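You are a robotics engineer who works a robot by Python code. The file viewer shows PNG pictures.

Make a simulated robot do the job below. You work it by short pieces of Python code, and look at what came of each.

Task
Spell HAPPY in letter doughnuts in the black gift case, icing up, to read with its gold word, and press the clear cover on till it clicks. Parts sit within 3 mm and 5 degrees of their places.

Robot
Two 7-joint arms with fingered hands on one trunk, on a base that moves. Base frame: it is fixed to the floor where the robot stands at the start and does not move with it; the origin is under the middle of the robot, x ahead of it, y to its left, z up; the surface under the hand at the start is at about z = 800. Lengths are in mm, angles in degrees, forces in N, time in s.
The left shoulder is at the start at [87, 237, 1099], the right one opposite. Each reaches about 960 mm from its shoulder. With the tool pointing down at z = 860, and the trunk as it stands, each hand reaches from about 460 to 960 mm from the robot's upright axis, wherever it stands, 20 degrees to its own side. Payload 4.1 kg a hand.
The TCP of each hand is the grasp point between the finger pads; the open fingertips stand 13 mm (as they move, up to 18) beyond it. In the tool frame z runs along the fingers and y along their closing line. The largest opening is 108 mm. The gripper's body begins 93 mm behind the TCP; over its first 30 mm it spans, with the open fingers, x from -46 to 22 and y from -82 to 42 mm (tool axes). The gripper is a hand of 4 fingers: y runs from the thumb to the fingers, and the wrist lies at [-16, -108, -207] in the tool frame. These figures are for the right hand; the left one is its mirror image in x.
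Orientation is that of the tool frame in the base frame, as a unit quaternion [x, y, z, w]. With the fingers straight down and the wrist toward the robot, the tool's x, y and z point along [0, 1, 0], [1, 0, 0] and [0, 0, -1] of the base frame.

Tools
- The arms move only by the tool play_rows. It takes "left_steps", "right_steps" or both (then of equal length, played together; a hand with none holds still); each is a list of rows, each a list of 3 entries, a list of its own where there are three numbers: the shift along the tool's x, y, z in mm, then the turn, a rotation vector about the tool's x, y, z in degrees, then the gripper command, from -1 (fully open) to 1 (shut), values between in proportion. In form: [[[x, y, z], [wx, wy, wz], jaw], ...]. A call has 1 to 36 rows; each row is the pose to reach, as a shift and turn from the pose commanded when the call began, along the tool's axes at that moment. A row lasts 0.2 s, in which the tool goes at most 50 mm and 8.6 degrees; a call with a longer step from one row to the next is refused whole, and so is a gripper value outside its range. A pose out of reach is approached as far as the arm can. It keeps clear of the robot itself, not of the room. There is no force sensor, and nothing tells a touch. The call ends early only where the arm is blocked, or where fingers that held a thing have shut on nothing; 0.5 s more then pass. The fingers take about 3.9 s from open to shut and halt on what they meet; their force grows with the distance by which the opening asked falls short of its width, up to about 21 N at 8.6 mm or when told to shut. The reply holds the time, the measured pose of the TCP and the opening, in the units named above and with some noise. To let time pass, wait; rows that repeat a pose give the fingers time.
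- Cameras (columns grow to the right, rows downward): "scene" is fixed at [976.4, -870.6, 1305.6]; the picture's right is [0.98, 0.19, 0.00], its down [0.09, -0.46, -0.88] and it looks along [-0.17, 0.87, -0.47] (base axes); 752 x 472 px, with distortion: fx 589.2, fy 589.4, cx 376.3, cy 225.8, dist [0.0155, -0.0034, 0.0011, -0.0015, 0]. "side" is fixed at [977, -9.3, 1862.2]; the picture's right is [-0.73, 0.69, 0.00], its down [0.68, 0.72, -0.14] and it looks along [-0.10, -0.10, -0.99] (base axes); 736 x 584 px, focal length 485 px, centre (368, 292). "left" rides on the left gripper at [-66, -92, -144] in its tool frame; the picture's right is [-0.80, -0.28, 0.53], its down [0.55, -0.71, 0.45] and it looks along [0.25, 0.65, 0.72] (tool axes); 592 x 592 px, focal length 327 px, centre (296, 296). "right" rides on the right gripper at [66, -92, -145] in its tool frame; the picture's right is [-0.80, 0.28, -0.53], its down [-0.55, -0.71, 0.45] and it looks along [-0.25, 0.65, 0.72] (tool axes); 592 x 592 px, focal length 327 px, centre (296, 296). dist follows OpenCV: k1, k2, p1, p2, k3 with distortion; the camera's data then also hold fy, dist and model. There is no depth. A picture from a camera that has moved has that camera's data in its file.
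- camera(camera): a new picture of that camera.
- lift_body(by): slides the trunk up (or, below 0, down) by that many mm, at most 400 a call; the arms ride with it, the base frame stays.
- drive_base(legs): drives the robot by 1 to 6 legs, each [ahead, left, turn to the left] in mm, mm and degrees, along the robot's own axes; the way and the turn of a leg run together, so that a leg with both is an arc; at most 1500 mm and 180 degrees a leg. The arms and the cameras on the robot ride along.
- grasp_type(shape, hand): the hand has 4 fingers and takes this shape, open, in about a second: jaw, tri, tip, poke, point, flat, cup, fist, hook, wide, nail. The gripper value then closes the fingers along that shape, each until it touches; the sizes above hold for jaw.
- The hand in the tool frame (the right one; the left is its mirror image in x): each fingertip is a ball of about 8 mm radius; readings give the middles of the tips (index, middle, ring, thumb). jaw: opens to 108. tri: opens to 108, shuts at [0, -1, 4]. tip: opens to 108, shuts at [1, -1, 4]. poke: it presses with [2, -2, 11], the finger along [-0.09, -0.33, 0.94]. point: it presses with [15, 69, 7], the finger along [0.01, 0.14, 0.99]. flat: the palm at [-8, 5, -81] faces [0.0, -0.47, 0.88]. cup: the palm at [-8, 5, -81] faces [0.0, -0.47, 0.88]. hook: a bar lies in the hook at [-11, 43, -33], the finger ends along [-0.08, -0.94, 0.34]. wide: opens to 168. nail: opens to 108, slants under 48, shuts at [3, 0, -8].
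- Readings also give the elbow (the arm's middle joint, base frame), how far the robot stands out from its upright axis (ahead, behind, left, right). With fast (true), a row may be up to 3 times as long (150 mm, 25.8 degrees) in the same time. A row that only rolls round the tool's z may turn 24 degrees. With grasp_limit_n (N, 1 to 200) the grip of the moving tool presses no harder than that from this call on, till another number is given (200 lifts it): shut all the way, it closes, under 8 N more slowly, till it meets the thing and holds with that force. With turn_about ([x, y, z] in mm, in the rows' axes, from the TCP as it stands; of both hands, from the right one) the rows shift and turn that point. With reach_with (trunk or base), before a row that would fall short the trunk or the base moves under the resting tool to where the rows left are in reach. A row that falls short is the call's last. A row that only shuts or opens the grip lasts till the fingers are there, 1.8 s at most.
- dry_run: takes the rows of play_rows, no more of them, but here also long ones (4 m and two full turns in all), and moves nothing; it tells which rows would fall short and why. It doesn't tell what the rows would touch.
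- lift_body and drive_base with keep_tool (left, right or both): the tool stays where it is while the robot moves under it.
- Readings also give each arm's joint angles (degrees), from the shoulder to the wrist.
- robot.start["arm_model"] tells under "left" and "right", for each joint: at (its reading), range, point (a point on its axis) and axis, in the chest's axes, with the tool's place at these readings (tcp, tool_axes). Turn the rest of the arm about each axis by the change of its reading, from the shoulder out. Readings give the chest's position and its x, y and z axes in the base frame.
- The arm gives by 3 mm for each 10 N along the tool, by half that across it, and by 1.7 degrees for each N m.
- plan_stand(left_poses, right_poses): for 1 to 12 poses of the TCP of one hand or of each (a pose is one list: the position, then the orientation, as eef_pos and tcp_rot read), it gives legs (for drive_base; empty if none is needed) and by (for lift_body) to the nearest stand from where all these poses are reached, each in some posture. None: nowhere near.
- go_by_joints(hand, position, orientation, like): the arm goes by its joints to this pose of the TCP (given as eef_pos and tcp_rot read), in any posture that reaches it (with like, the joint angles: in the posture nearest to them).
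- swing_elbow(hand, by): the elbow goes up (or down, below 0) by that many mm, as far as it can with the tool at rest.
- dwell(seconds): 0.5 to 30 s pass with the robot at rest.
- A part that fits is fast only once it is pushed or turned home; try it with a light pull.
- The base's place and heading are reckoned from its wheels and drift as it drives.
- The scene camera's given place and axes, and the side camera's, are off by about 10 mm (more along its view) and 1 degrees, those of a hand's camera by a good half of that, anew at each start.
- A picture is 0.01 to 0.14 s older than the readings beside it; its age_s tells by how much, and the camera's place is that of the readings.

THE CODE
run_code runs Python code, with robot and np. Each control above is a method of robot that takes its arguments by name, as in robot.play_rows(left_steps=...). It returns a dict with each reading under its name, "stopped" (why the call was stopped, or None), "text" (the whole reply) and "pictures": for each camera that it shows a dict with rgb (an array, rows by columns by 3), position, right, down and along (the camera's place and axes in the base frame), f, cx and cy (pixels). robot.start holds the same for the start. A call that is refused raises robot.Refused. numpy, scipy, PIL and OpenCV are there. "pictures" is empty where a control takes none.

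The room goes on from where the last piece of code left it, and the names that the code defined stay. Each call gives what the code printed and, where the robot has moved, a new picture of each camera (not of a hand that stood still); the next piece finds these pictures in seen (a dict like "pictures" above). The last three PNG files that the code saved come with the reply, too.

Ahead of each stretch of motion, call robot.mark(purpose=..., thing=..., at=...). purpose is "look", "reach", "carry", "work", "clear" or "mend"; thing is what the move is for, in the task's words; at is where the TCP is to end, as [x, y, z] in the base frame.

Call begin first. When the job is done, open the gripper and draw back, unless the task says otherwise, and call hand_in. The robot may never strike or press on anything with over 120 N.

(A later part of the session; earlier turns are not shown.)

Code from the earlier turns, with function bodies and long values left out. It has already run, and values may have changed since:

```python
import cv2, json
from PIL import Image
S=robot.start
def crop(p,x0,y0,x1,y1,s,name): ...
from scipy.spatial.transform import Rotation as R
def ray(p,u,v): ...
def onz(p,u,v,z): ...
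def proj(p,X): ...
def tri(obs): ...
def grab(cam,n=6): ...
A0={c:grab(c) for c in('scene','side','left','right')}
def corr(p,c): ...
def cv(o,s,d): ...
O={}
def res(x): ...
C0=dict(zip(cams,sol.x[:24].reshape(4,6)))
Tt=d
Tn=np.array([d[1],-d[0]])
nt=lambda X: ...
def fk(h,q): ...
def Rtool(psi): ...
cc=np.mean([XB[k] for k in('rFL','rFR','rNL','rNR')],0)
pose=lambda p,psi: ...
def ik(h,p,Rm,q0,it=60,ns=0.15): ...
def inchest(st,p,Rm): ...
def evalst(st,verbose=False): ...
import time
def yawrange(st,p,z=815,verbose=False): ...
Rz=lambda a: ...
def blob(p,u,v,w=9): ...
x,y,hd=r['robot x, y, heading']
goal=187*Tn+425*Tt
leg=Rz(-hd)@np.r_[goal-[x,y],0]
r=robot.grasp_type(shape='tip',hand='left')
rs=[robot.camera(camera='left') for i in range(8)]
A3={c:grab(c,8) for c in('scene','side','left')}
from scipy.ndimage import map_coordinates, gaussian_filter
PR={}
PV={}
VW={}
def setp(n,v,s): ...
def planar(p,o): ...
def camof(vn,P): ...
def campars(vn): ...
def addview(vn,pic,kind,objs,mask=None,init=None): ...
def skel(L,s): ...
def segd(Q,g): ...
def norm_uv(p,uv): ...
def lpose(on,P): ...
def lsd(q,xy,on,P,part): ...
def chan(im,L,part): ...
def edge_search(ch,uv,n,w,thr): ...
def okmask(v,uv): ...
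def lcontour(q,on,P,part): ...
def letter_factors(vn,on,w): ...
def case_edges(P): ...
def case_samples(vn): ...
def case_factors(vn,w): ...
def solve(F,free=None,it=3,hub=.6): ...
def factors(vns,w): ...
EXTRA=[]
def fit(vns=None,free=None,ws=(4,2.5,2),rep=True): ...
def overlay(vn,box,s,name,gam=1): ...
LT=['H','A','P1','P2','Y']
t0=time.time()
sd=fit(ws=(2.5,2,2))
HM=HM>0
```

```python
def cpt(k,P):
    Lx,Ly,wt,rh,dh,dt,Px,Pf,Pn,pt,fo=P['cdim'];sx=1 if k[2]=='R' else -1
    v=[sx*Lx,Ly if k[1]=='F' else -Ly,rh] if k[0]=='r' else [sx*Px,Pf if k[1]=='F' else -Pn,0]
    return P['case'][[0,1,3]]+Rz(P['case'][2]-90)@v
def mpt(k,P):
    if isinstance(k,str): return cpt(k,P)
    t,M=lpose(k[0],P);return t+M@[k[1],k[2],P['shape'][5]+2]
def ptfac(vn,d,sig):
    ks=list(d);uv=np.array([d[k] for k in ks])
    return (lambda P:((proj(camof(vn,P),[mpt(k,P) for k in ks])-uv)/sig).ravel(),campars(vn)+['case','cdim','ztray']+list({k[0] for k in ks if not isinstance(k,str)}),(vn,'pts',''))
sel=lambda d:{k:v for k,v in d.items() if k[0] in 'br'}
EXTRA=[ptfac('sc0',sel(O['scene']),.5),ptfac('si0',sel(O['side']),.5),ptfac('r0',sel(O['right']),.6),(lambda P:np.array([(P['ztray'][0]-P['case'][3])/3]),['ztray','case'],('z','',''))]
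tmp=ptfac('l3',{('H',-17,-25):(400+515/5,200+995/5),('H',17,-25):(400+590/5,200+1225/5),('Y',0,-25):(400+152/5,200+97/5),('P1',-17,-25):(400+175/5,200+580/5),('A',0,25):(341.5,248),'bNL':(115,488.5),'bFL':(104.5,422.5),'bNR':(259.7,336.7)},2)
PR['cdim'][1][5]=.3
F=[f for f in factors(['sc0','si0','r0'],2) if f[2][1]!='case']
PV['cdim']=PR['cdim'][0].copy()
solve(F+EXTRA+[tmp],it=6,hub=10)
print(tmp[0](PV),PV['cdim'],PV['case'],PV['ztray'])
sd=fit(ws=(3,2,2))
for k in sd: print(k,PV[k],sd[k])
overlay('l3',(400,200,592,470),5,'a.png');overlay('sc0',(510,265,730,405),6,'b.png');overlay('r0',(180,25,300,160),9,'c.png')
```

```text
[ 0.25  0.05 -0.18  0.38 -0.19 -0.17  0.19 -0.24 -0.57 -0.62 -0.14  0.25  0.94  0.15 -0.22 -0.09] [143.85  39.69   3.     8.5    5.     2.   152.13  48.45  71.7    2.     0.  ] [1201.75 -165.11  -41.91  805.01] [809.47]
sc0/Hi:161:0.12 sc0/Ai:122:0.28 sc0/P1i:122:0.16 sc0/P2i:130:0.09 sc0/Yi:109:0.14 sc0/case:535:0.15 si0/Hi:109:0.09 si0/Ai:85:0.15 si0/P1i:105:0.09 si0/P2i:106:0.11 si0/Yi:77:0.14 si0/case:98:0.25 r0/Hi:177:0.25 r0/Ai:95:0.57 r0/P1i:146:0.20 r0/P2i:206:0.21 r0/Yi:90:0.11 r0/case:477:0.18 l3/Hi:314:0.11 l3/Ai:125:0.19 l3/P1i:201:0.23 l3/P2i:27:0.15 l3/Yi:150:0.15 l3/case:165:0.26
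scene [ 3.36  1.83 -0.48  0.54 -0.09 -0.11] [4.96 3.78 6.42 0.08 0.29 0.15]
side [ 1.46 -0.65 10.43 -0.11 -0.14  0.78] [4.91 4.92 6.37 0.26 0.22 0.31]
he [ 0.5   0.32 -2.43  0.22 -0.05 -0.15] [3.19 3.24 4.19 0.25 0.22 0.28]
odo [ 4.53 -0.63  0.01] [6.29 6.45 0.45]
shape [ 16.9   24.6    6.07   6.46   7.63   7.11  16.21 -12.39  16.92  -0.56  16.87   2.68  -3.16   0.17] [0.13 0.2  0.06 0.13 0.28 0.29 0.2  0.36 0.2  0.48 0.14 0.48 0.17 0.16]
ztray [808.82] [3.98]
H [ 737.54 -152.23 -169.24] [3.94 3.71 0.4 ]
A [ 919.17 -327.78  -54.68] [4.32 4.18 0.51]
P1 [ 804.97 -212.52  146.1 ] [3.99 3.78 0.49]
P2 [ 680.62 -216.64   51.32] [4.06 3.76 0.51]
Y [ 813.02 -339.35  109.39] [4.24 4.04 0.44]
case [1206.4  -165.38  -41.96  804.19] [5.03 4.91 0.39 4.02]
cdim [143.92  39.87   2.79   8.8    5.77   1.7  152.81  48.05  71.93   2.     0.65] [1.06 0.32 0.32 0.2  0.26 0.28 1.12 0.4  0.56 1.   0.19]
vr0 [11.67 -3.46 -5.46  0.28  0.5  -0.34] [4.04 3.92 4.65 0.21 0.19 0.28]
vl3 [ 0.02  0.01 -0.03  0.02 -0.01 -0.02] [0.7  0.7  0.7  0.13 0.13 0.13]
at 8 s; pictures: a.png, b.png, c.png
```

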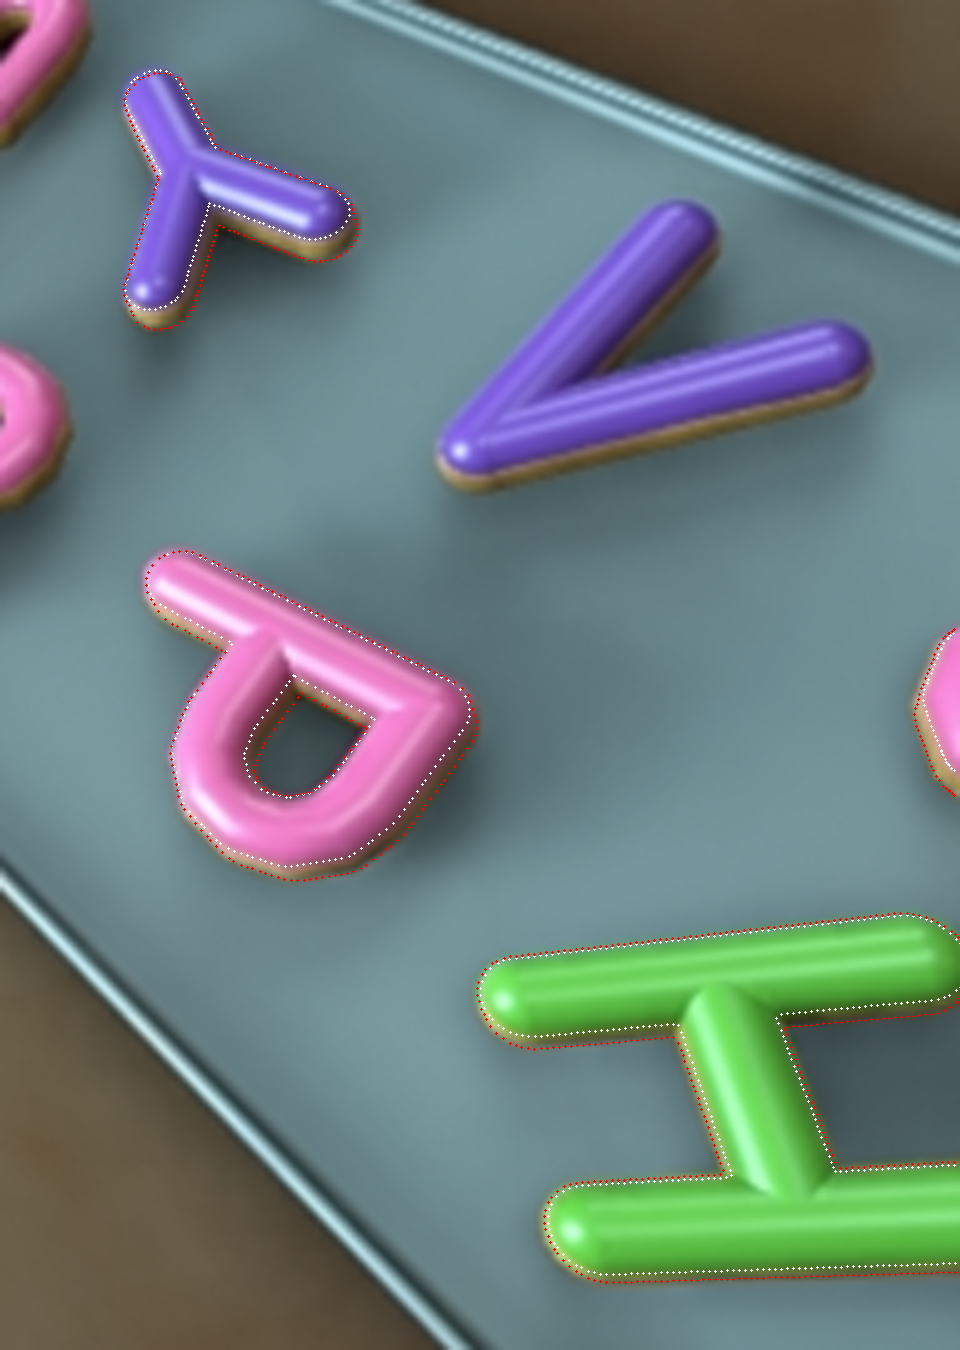

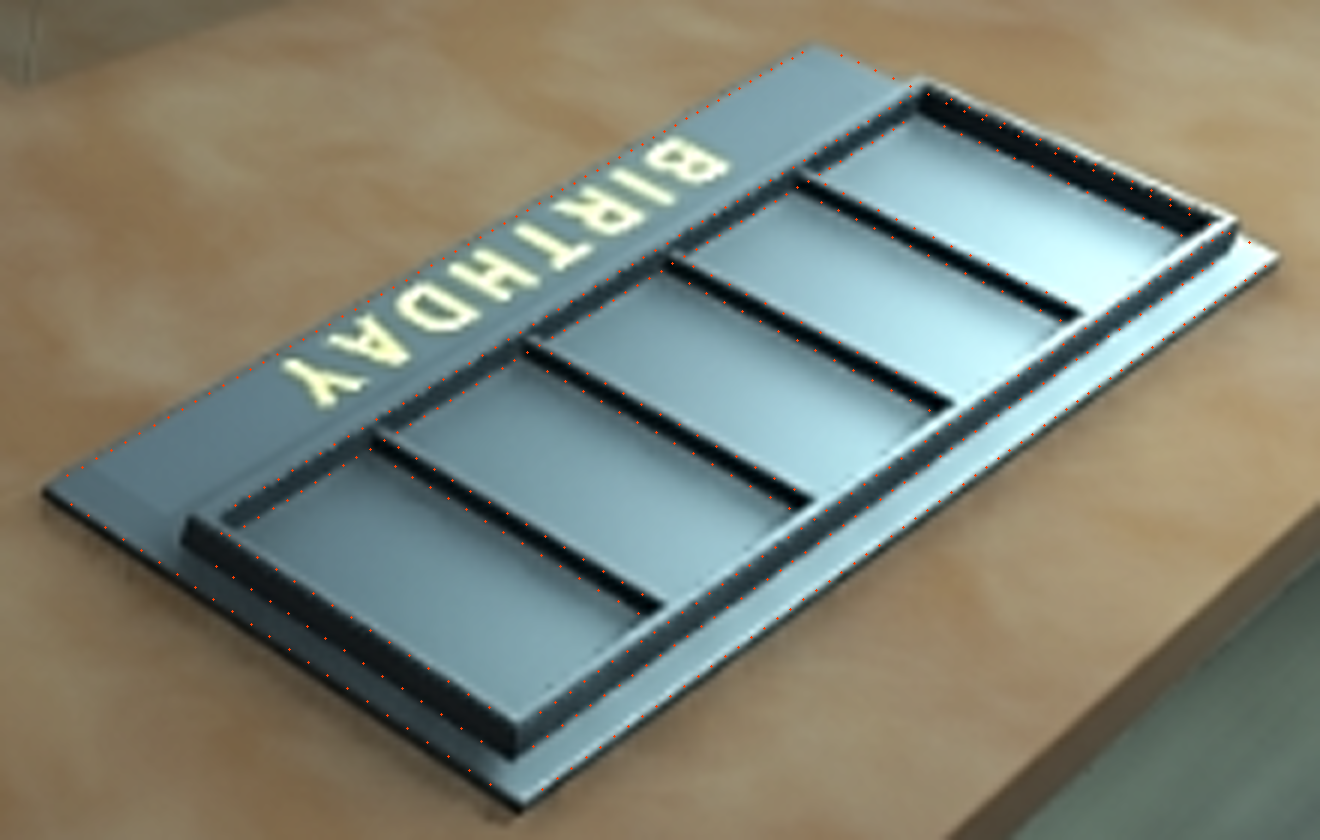

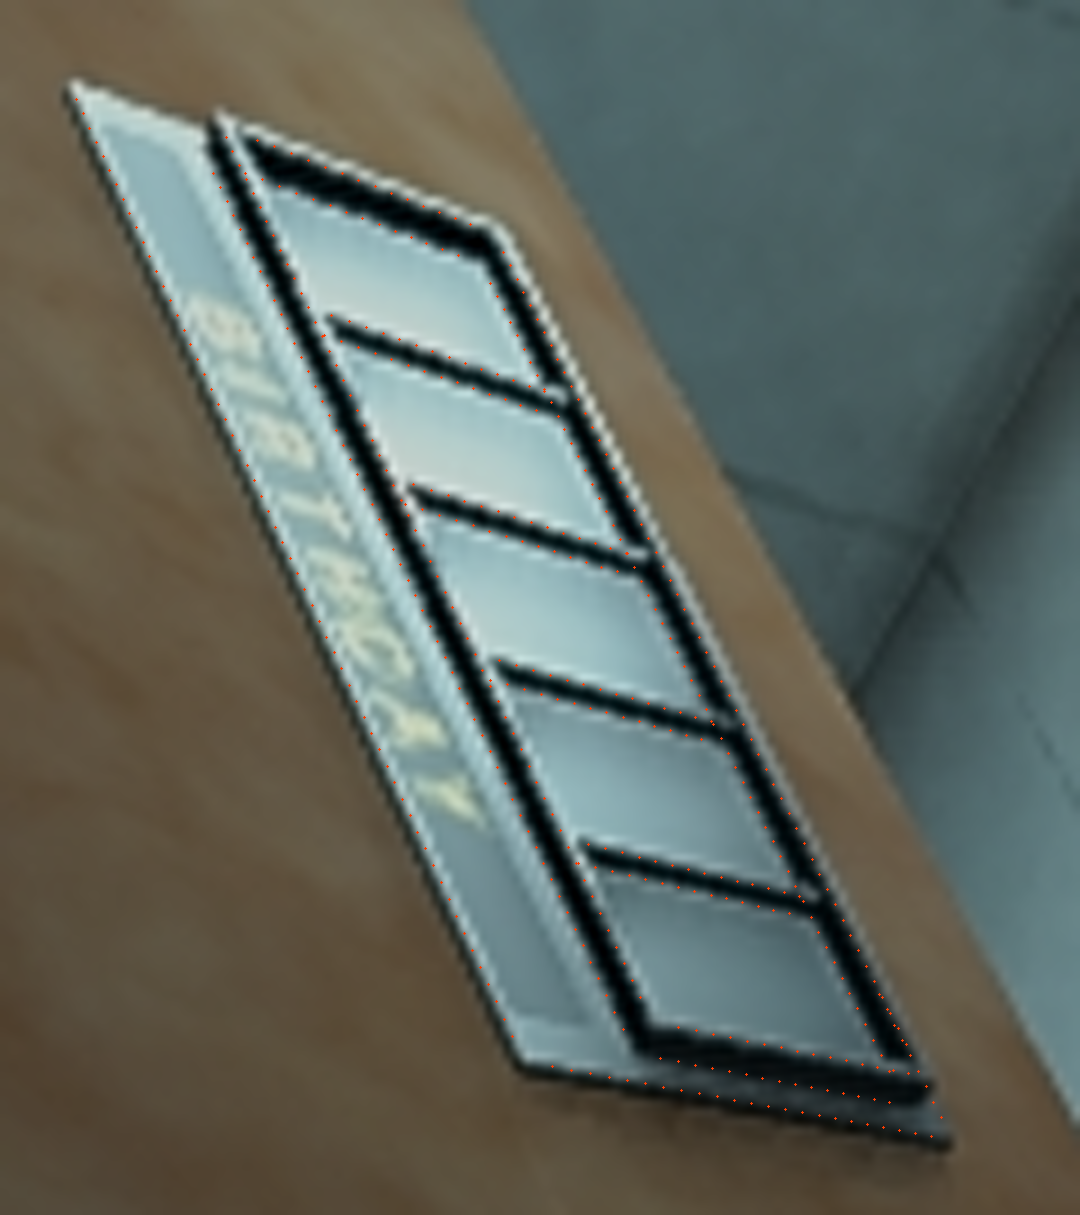

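```python
import inspect
def case_edges(P):
    Lx,Ly,wt,rh,dh,dt,Px,Pf,Pn,pitch,fo=P['cdim'];E=[]
    def face(a,b,z0,z1,n):
        E.append((*a,z1,*b,z1,*n,0,-1));E.append((*a,z0,*b,z0,*n,0,1))
    for s in(-1,1):
        face((s*Lx,-Ly),(s*Lx,Ly),0,rh,(s,0));face((-Lx,s*Ly),(Lx,s*Ly),0,rh,(0,s))
        face((s*(Lx-wt),-Ly+wt),(s*(Lx-wt),Ly-wt),fo,rh,(-s,0));face((-Lx+wt,s*(Ly-wt)),(Lx-wt,s*(Ly-wt)),fo,rh,(0,-s))
        E.append((s*Px,-Pn,0,s*Px,Pf,0,s,0,0,0))
        for i in(-1.5,-.5,.5,1.5): face((i*pitch+s*dt/2,-Ly+wt),(i*pitch+s*dt/2,Ly-wt),fo,dh,(s,0))
    E.append((-Px,Pf,0,Px,Pf,0,0,1,0,0));E.append((-Px,-Pn,0,Px,-Pn,0,0,-1,0,0))
    E=np.array(E);c=P['case'];M=Rz(c[2]-90);t=c[[0,1,3]]
    return E[:,:3]@M.T+t,E[:,3:6]@M.T+t,E[:,6:9]@M.T,E[:,9]
PV['cdim'][9]=PR['cdim'][0][9]=56.6;PR['cdim'][1][9]=2
from scipy.ndimage import gaussian_filter1d
CMD=dict(p=np.array([858.15,-141.85,981.9]),psi=-58.57,g=-1.,tilt=np.zeros(2))
gv=lambda w:float(np.clip(1-2*w/108,-1,1))
def Rt(psi,tilt): return Rtool(psi)@R.from_rotvec(np.radians([tilt[0],tilt[1],0])).as_matrix()
def plan(wps,v=36,wv=7.8,smooth=.07,ramp=2.5,nmin=2):
    # wps: (x,y,z,psi[,tx,ty]); rounded corners, eased ends
    W=[np.r_[CMD['p'],CMD['psi'],CMD['tilt']]]
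    for w in wps: W.append(np.r_[w,W[-1][len(w):]].astype(float))
    W=np.array(W);cost=lambda D:np.maximum(np.linalg.norm(D[:,:3],axis=1)/v,np.linalg.norm(D[:,3:],axis=1)/wv)
    s=np.r_[0,np.cumsum(cost(np.diff(W,axis=0))+1e-9)];u=np.linspace(0,s[-1],400)
    D=np.array([np.interp(u,s,W[:,i]) for i in range(6)]).T
    E=np.vstack([2*D[0]-D[:0:-1],D,2*D[-1]-D[-2::-1]]);D=gaussian_filter1d(E,400*smooth,axis=0)[399:799]
    s=np.r_[0,np.cumsum(cost(np.diff(D,axis=0))+1e-12)]
    n=nmin
    while True:
        k=np.arange(n)+.5;sp=np.minimum(1,np.minimum(k,n-k)/ramp)
        if sp.sum()>=s[-1]: break
        n+=1
    si=np.cumsum(sp)/sp.sum()*s[-1]
    return np.array([np.interp(si,s,D[:,i]) for i in range(6)]).T
def torows(T,g=None):
    R0=Rt(CMD['psi'],CMD['tilt']);g=CMD['g'] if g is None else g;g=np.broadcast_to(g,len(T))
    return [[(R0.T@(t[:3]-CMD['p'])).round(3).tolist(),np.degrees(R.from_matrix(R0.T@Rt(t[3],t[4:])).as_rotvec()).round(3).tolist(),float(gg)] for t,gg in zip(T,g)]
LOG=[]
def state(r):
    M=R.from_quat(r['left_tcp_rot']).as_matrix();psi=np.degrees(np.arctan2(M[1,1],M[0,1]))
    print('t',r['t'],'stopped',r['stopped'],'| pos',r['left_eef_pos'],'err',np.array(r['left_eef_pos'])-CMD['p'],'psi %.1f'%psi,'roterr',np.degrees(R.from_matrix(Rt(CMD['psi'],CMD['tilt']).T@M).as_rotvec()))
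    print('  w',r['left_grip_width'],'tips',r['left_fingertips'] if r['left_shape']!='tip' else [r['left_fingertips'][i] for i in(0,3)],'q',r['left_joint angles'],'elbow',r['left_elbow'],'chest z',r['chest position'][2])
def play(T,g=None,**kw):
    global last
    rows=torows(T,g);r=robot.play_rows(left_steps=rows,**kw)
    CMD.update(p=T[-1][:3].copy(),psi=T[-1][3],tilt=T[-1][4:].copy(),g=rows[-1][2]);last=r;LOG.append((dict(CMD),{k:v for k,v in r.items() if k!='pictures'}))
    state(r)
    if r['stopped']: print(r['text'])
    return r
def dry(T,g=None): print(robot.dry_run(left_steps=torows(T,g))['text'])
h=PV['H']
T=plan([(830,-165,955,-112),(h[0],h[1],885,h[2])],smooth=.12)
print(len(T));dry(T,gv(28))
```

```text
17
every row is in reach
left fingertips at the last pose, as now bent (base frame): [[677.0, -162.0, 883.0], [743.0, -160.0, 937.0], [749.0, -177.0, 946.0], [798.0, -147.0, 884.0]]
at 10 s; pictures: scene, side
```

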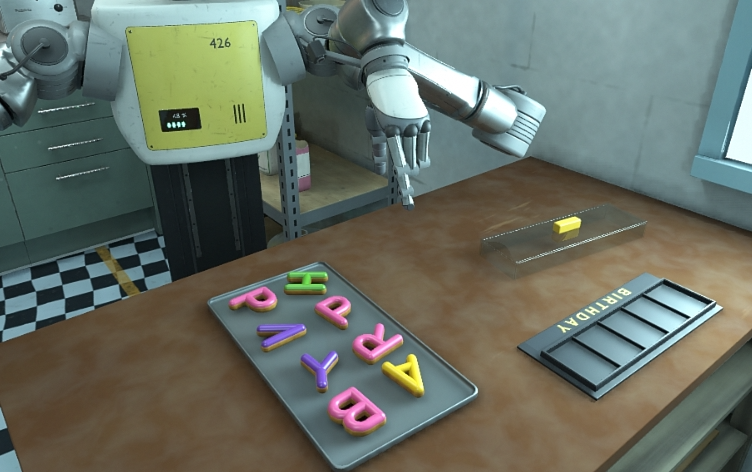

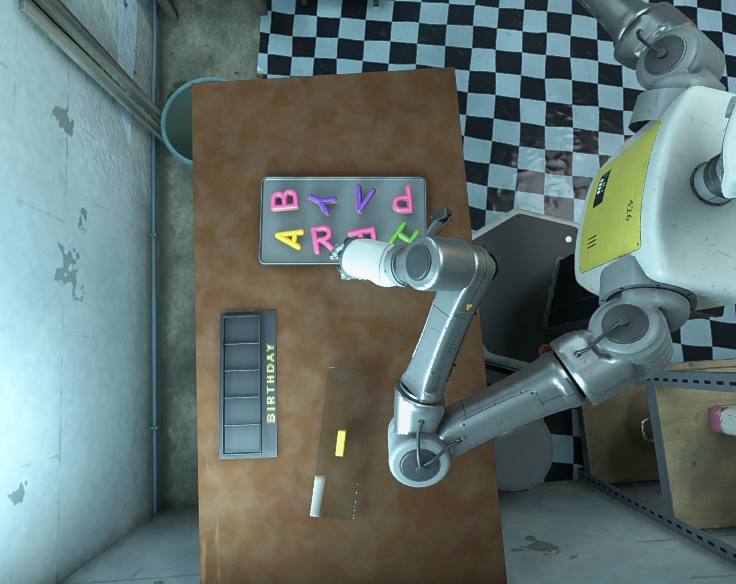

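```python
robot.mark(purpose='reach',thing='letter doughnut H',at=[738,-152,823])
r=play(T,gv(28))
def snap(cs=('left',),n=4):
    return {c:grab(c,n) for c in cs}
A4=snap(('left','scene','side'))
addview('l4',A4['left'],'left',LT,HM);overlay('l4',(0,0,592,592),2,'a.png')
```

```text
t 14.2 stopped None | pos [737.4, -151.4, 886.5] err [-0.14  0.83  1.5 ] psi -169.1 roterr [-0.16 -0.02 -0.11]
  w 24.6 tips [[-0.3, 21.4, 5.2], [0.7, -22.1, 3.1]] q [50.3, 48.0, -33.8, 127.8, 101.7, -85.2, -29.0] elbow [999.1, 132.6, 966.3] chest z 1089.3
at 14 s; pictures: scene, left, side, a.png
```

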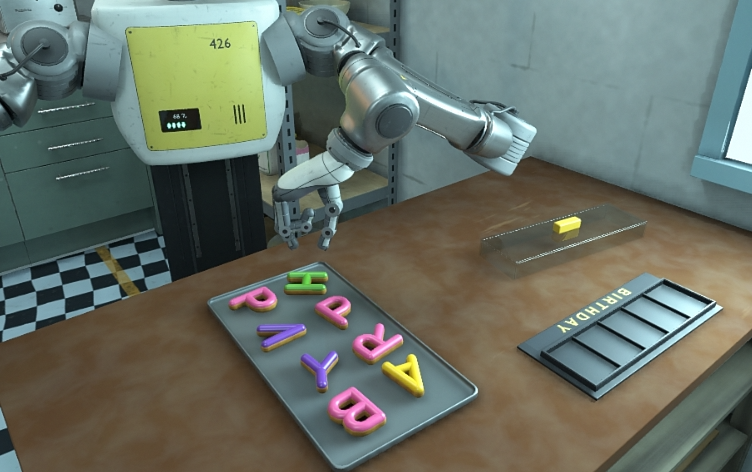

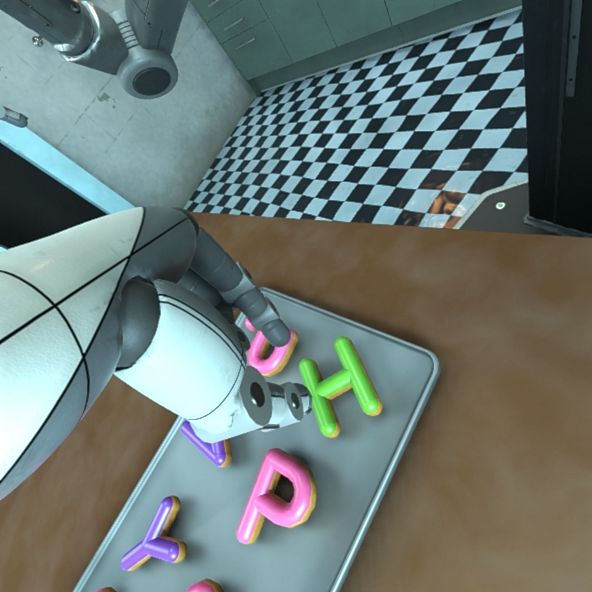

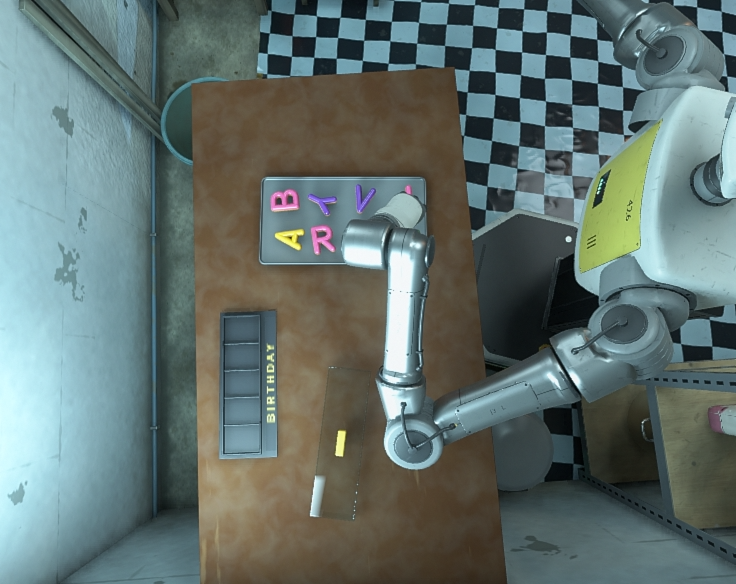

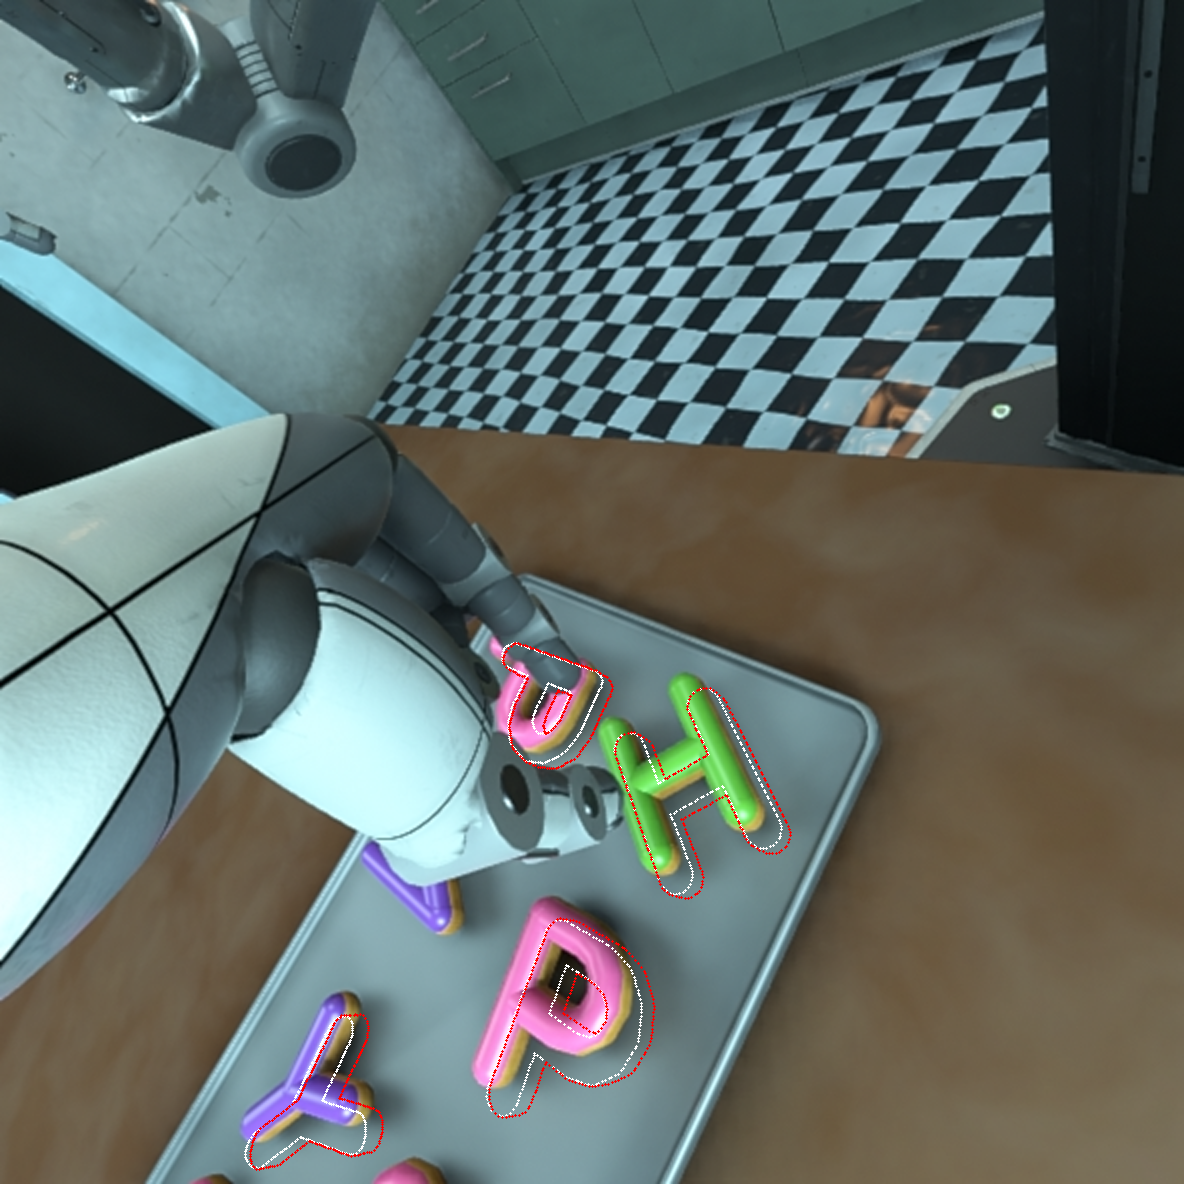

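```python
def handmask():
    m=np.zeros((592,592),np.uint8)
    cv2.fillPoly(m,[np.array([(0,240),(140,200),(190,203),(250,265),(280,305),(300,338),(296,356),(275,356),(250,330),(253,365),(275,380),(300,376),(316,392),(314,418),(290,432),(240,440),(205,448),(178,422),(118,385),(60,450),(0,505)])],1)
    return m>0
HM2=handmask();VW['l4']['mask']=HM2;VW['l4']['objs']=['H','P1','Y']
tmp2=ptfac('l4',{('H',-17,25):(307,366),('H',17,25):(342.5,344),('H',17,-25):(371.5,405),('H',-17,-25):(329,427),('Y',0,-25):(127.5,564),('P1',-17,-25):(245,535)},1)
F=factors(['sc0','si0','r0','l3'],2)
solve(F+EXTRA+[tmp2],it=3,hub=30);print(tmp2[0](PV))
sd=fit(ws=(3,2,2))
def show(sd,ks=None):
    for k in sd:
        if ks is None or k in ks: print(k,PV[k],sd[k])
show(sd)
def tipsw(r):
    M=R.from_quat(r['left_tcp_rot']).as_matrix();return np.array(r['left_eef_pos'])+np.array(r['left_fingertips'])@M.T
def tipover(q,r,box,s,name,gam=.8):
    x0,y0,x1,y1=box;im=cv2.resize(q['rgb'][y0:y1,x0:x1],None,fx=s,fy=s,interpolation=cv2.INTER_CUBIC);im=(255*(im/255.)**gam).astype(np.uint8)
    for X in tipsw(r):
        u,v=proj(q,X)[0];rad=8*q['f']/((X-q['position'])@q['along'])
        cv2.circle(im,(int((u-x0)*s),int((v-y0)*s)),int(rad*s),(255,0,0),1);cv2.circle(im,(int((u-x0)*s),int((v-y0)*s)),2,(255,0,0),-1)
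    if name: Image.fromarray(im).save(name)
    return im
fixcam=lambda p,k:planar(corr(p,PV[k]),PV['odo'])
tipover(corr(A4['left'],PV['he']),r,(220,280,340,440),7,'a.png')
tipover(fixcam(A4['scene'],'scene'),r,(265,190,355,300),10,'b.png')
R4=r
```

```text
[-0.05  0.15  0.69 -0.12  0.18 -0.31  0.05  0.93 -0.56 -0.3  -0.32 -0.38]
sc0/Hi:162:0.08 sc0/Ai:124:0.27 sc0/P1i:126:0.13 sc0/P2i:130:0.10 sc0/Yi:109:0.14 sc0/case:534:0.11 si0/Hi:108:0.10 si0/Ai:85:0.16 si0/P1i:105:0.10 si0/P2i:106:0.11 si0/Yi:77:0.16 si0/case:99:0.24 r0/Hi:174:0.29 r0/Ai:94:0.61 r0/P1i:145:0.22 r0/P2i:207:0.22 r0/Yi:94:0.11 r0/case:476:0.15 l3/Hi:314:0.12 l3/Ai:126:0.24 l3/P1i:200:0.20 l3/P2i:27:0.15 l3/Yi:150:0.14 l3/case:166:0.16 l4/Hi:212:0.12 l4/P1i:208:0.17 l4/Yi:174:0.18
scene [ 2.41  1.1  -0.32  0.54 -0.08 -0.11] [4.61 3.6  6.15 0.07 0.17 0.11]
side [ 2.11 -1.47 10.24 -0.11 -0.15  0.79] [4.94 4.86 5.69 0.25 0.26 0.2 ]
he [ 4.82 -1.47 -6.43  0.08  0.03 -0.07] [1.77 1.54 2.3  0.23 0.2  0.27]
odo [-1.12 -0.38 -0.01] [5.05 5.73 0.39]
shape [ 16.91  24.64   6.04   6.55   7.35   7.15  16.16 -12.32  16.81  -0.45  16.85   2.44  -3.1    0.18] [0.11 0.16 0.05 0.1  0.22 0.23 0.19 0.36 0.15 0.33 0.12 0.38 0.13 0.12]
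ztray [809.93] [3.56]
H [ 731.27 -152.29 -169.27] [0.85 0.84 0.39]
A [ 912.62 -327.67  -54.73] [1.78 1.74 0.5 ]
P1 [ 798.7  -212.51  146.19] [0.99 0.96 0.43]
P2 [ 674.31 -216.64   51.23] [1.23 1.24 0.49]
Y [ 806.59 -339.27  109.4 ] [1.68 1.61 0.4 ]
case [1199.9  -165.61  -41.98  805.18] [2.65 2.77 0.38 3.6 ]
cdim [144.01  39.64   2.28   8.64   5.85   1.9  152.75  47.85  71.92  56.3    0.59] [0.9  0.29 0.34 0.2  0.25 0.28 0.95 0.36 0.49 0.37 0.18]
vr0 [  9.87   0.45 -10.18   0.27   0.55  -0.33] [3.01 2.44 3.06 0.21 0.19 0.27]
vl3 [ 0.18 -0.01  0.13  0.06 -0.03 -0.02] [0.67 0.68 0.65 0.11 0.11 0.1 ]
vl4 [ 0.01 -0.05 -0.22 -0.05  0.03  0.01] [0.67 0.68 0.65 0.11 0.11 0.1 ]
at 14 s; pictures: a.png, b.png
```

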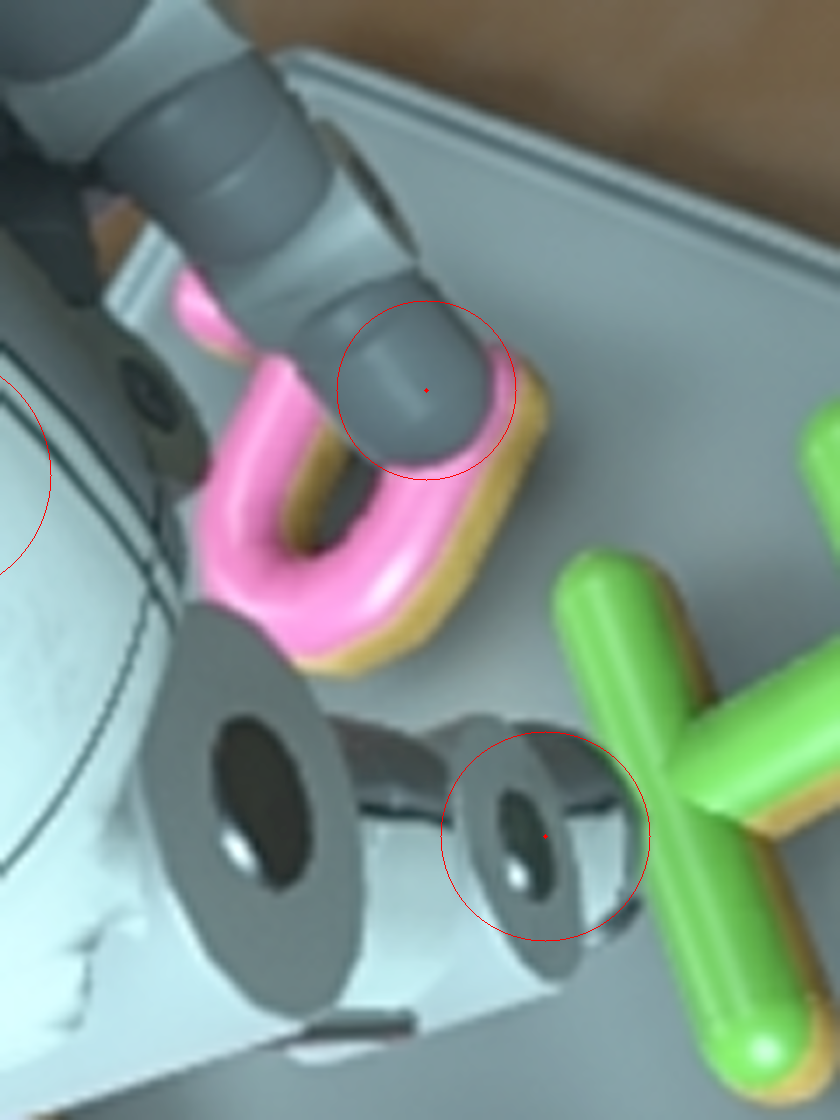

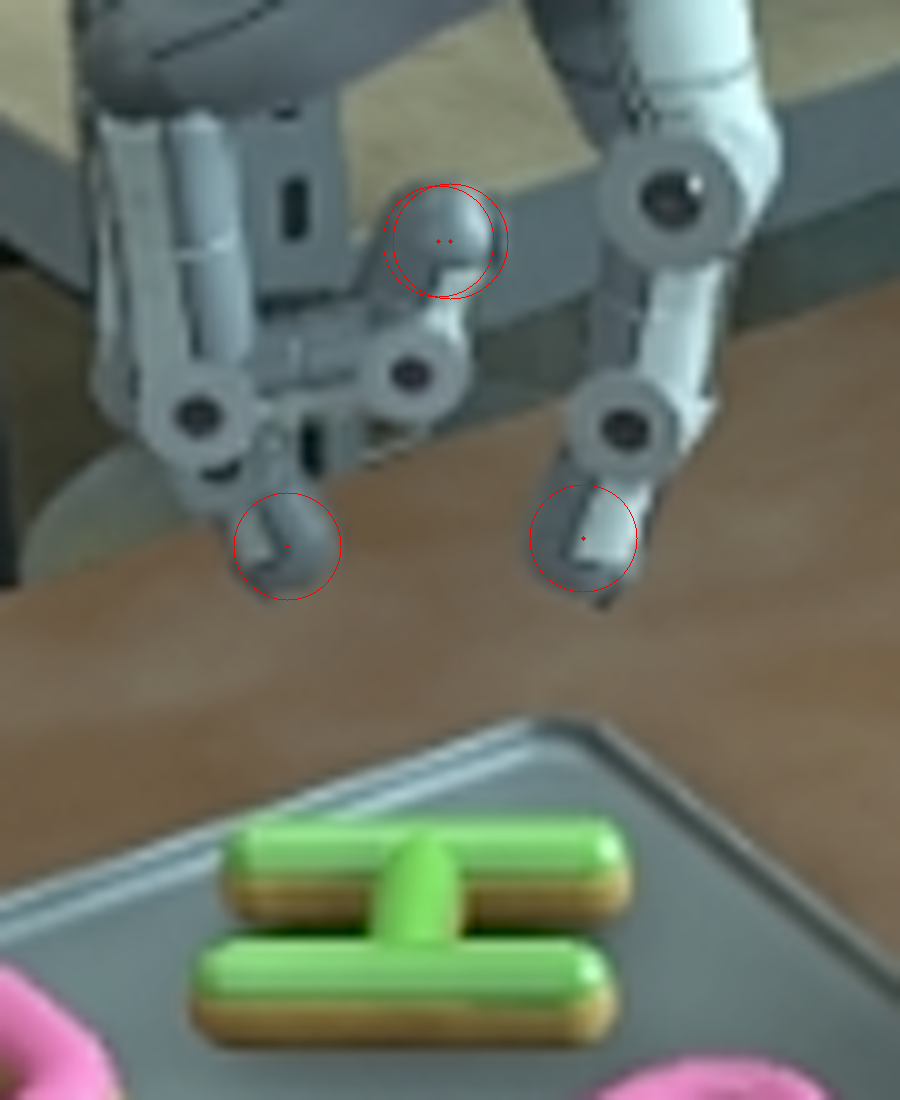

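```python
def tipfac_hand(pic,r,i,uv,sig=1.2):
    X=tipsw(r)[i];return (lambda P:((proj(corr(pic,P['he']),X)[0]-uv)/sig),['he'],('tip','',''))
def tipfac_fix(pic,k,r,i,uv,sig=.7):
    X=tipsw(r)[i];return (lambda P:((proj(planar(corr(pic,P[k]),P['odo']),X)[0]-uv)/sig),[k,'odo'],('tip','',''))
EXTRA+=[tipfac_hand(A4['left'],R4,0,(278.9,335.0)),tipfac_fix(A4['scene'],'scene',R4,0,(293.3,244.7)),tipfac_fix(A4['scene'],'scene',R4,3,(323.3,243.8)),tipfac_fix(A4['scene'],'scene',R4,2,(309.2,214.0))]
sd=fit(ws=(2,),rep=False);show(sd,['he','H','ztray','case'])
h=PV['H']
r=play(plan([(h[0],h[1],849,h[2])],v=20))
A5=snap(('left','scene'));R5=r
addview('l5',A5['left'],'left',['H','P1','P2','Y'],HM2)
sd=fit(ws=(3,2));show(sd,['he','H','ztray','case','shape','vl5','vl4','vl3'])
overlay('l5',(200,260,400,460),5,'a.png')
tipover(fixcam(A5['scene'],'scene'),r,(265,210,355,300),10,'b.png');
```

```text
he [ 5.2  -1.08 -6.01  0.07  0.03 -0.07] [0.84 0.82 1.09 0.21 0.18 0.25]
ztray [809.81] [0.9]
H [ 731.51 -152.07 -169.26] [0.57 0.76 0.35]
case [1199.4  -165.27  -41.98  805.07] [2.32 2.49 0.35 0.98]
t 15.5 stopped None | pos [731.3, -151.0, 851.0] err [-0.21  1.07  2.  ] psi -169.2 roterr [-0.16 -0.02 -0.06]
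  w 24.6 tips [[-0.3, 21.4, 5.2], [0.7, -22.1, 3.1]] q [46.6, 46.3, -36.0, 127.9, 96.9, -84.3, -30.7] elbow [991.8, 142.2, 941.2] chest z 1090.6
sc0/Hi:162:0.10 sc0/Ai:124:0.30 sc0/P1i:126:0.14 sc0/P2i:130:0.12 sc0/Yi:109:0.15 sc0/case:531:0.11 si0/Hi:108:0.11 si0/Ai:85:0.17 si0/P1i:105:0.10 si0/P2i:106:0.11 si0/Yi:78:0.16 si0/case:97:0.24 r0/Hi:175:0.29 r0/Ai:92:0.64 r0/P1i:145:0.22 r0/P2i:208:0.22 r0/Yi:94:0.13 r0/case:474:0.15 l3/Hi:314:0.12 l3/Ai:126:0.24 l3/P1i:200:0.19 l3/P2i:27:0.11 l3/Yi:150:0.16 l3/case:166:0.15 l4/Hi:211:0.13 l4/P1i:208:0.14 l4/Yi:173:0.17 l5/Hi:170:0.13 l5/P1i:219:0.15 l5/P2i:13:0.17 l5/Yi:186:0.21
he [ 5.54 -1.15 -6.51  0.08 -0.   -0.06] [0.71 0.71 0.95 0.18 0.16 0.23]
shape [ 16.89  24.65   6.01   6.54   7.25   7.26  16.14 -12.26  16.79  -0.45  16.84   2.46  -3.08   0.13] [0.08 0.13 0.04 0.08 0.17 0.18 0.18 0.36 0.11 0.26 0.09 0.31 0.1  0.1 ]
ztray [809.59] [0.84]
H [ 731.14 -152.05 -169.28] [0.52 0.67 0.31]
case [1199.57 -165.13  -41.97  804.89] [2.15 2.23 0.31 0.92]
vl3 [ 0.1   0.14  0.47  0.05 -0.03 -0.03] [0.63 0.64 0.56 0.1  0.09 0.09]
vl4 [-0.09 -0.15  0.19  0.01  0.01 -0.02] [0.51 0.49 0.49 0.1  0.09 0.08]
vl5 [ 0.04 -0.14 -0.74 -0.04 -0.    0.05] [0.51 0.49 0.5  0.1  0.09 0.08]
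at 16 s; pictures: scene, left, side, a.png, b.png
```

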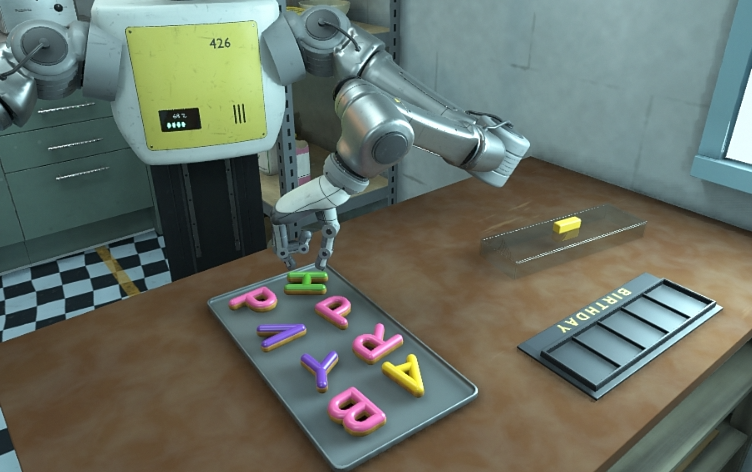

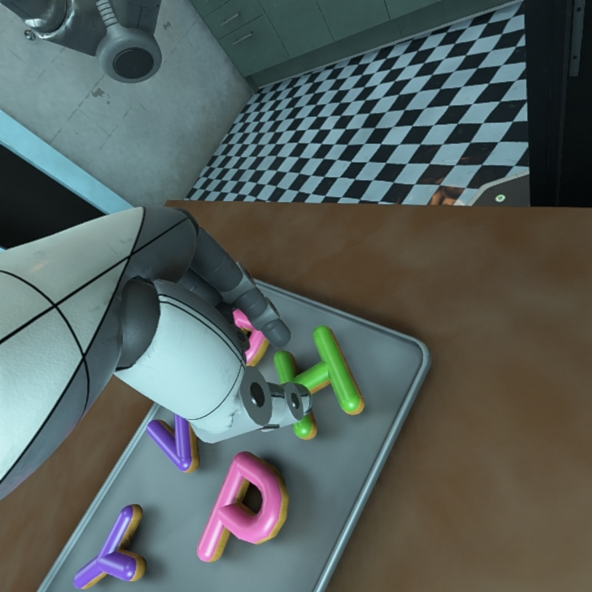

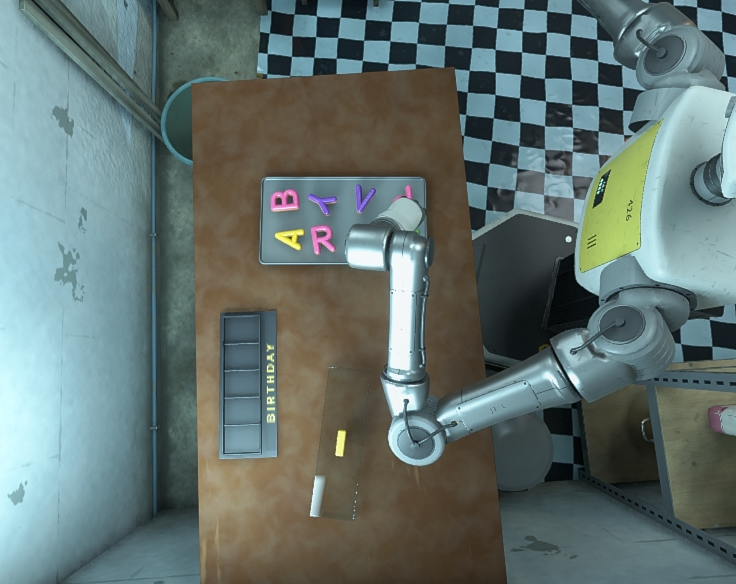

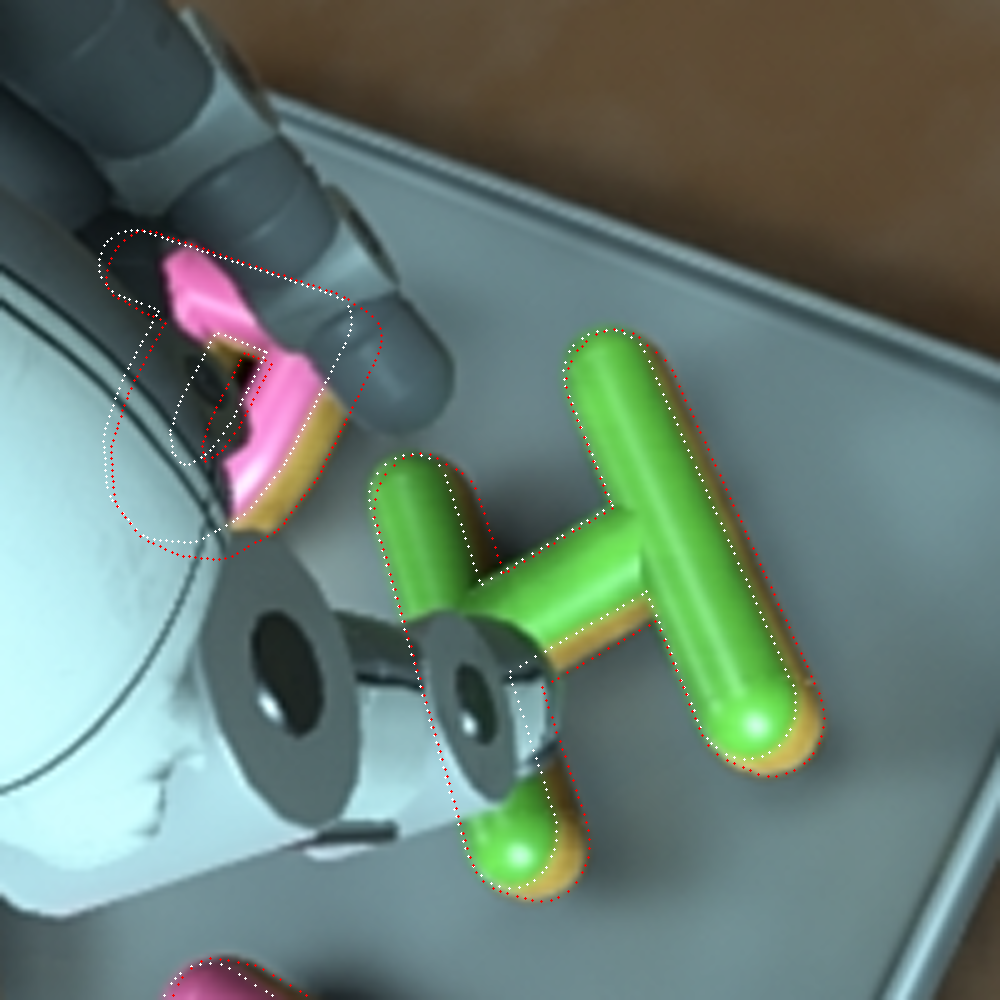

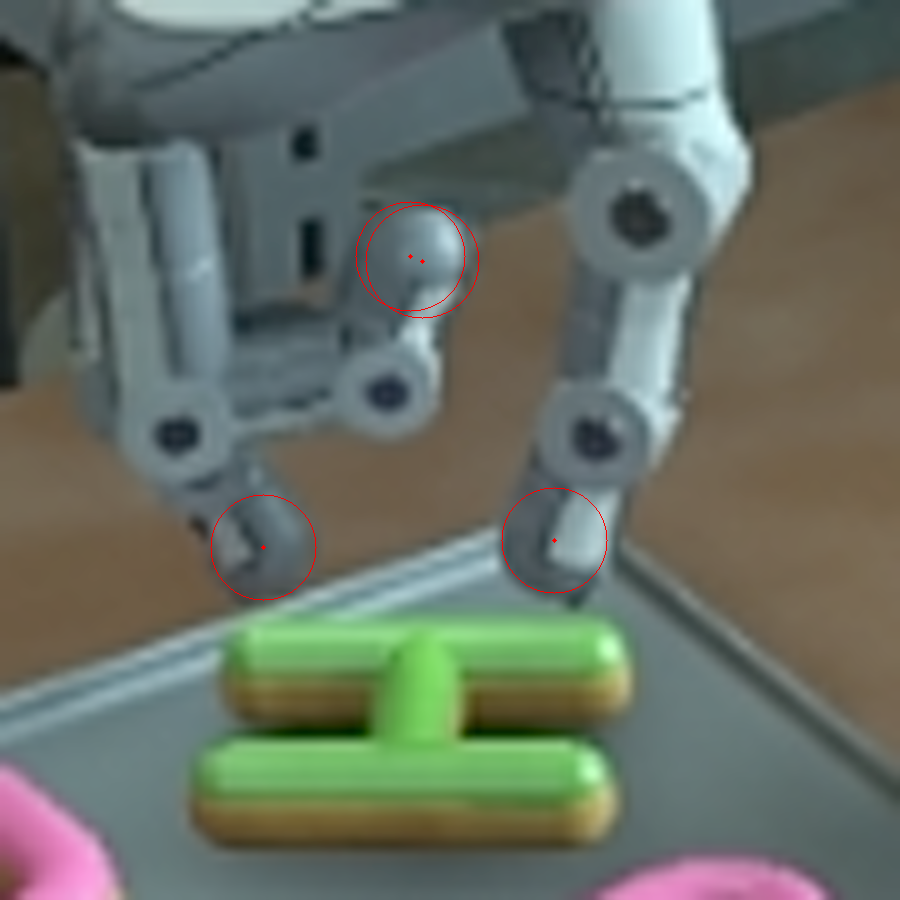

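```python
CMD['p']=CMD['p']+np.array([-.2,.95,2.0])
h=PV['H']
r=play(plan([(h[0]-.3,h[1],823.4,h[2])],v=10,ramp=1.5))
A6=snap(('left','scene'));R6=r
addview('l6',A6['left'],'left',['H','P1'],HM2)
overlay('l6',(200,260,400,460),5,'a.png')
tipover(fixcam(A6['scene'],'scene'),r,(265,220,355,310),10,'b.png');
```

```text
t 16.8 stopped None | pos [731.8, -151.3, 824.3] err [0.96 0.75 0.9 ] psi -169.1 roterr [-0.16 -0.02 -0.15]
  w 24.6 tips [[-0.3, 21.4, 5.2], [0.7, -22.1, 3.1]] q [44.3, 45.7, -37.9, 127.1, 93.9, -83.1, -32.9] elbow [988.3, 148.7, 923.9] chest z 1090.6
at 17 s; pictures: scene, left, side, a.png, b.png
```

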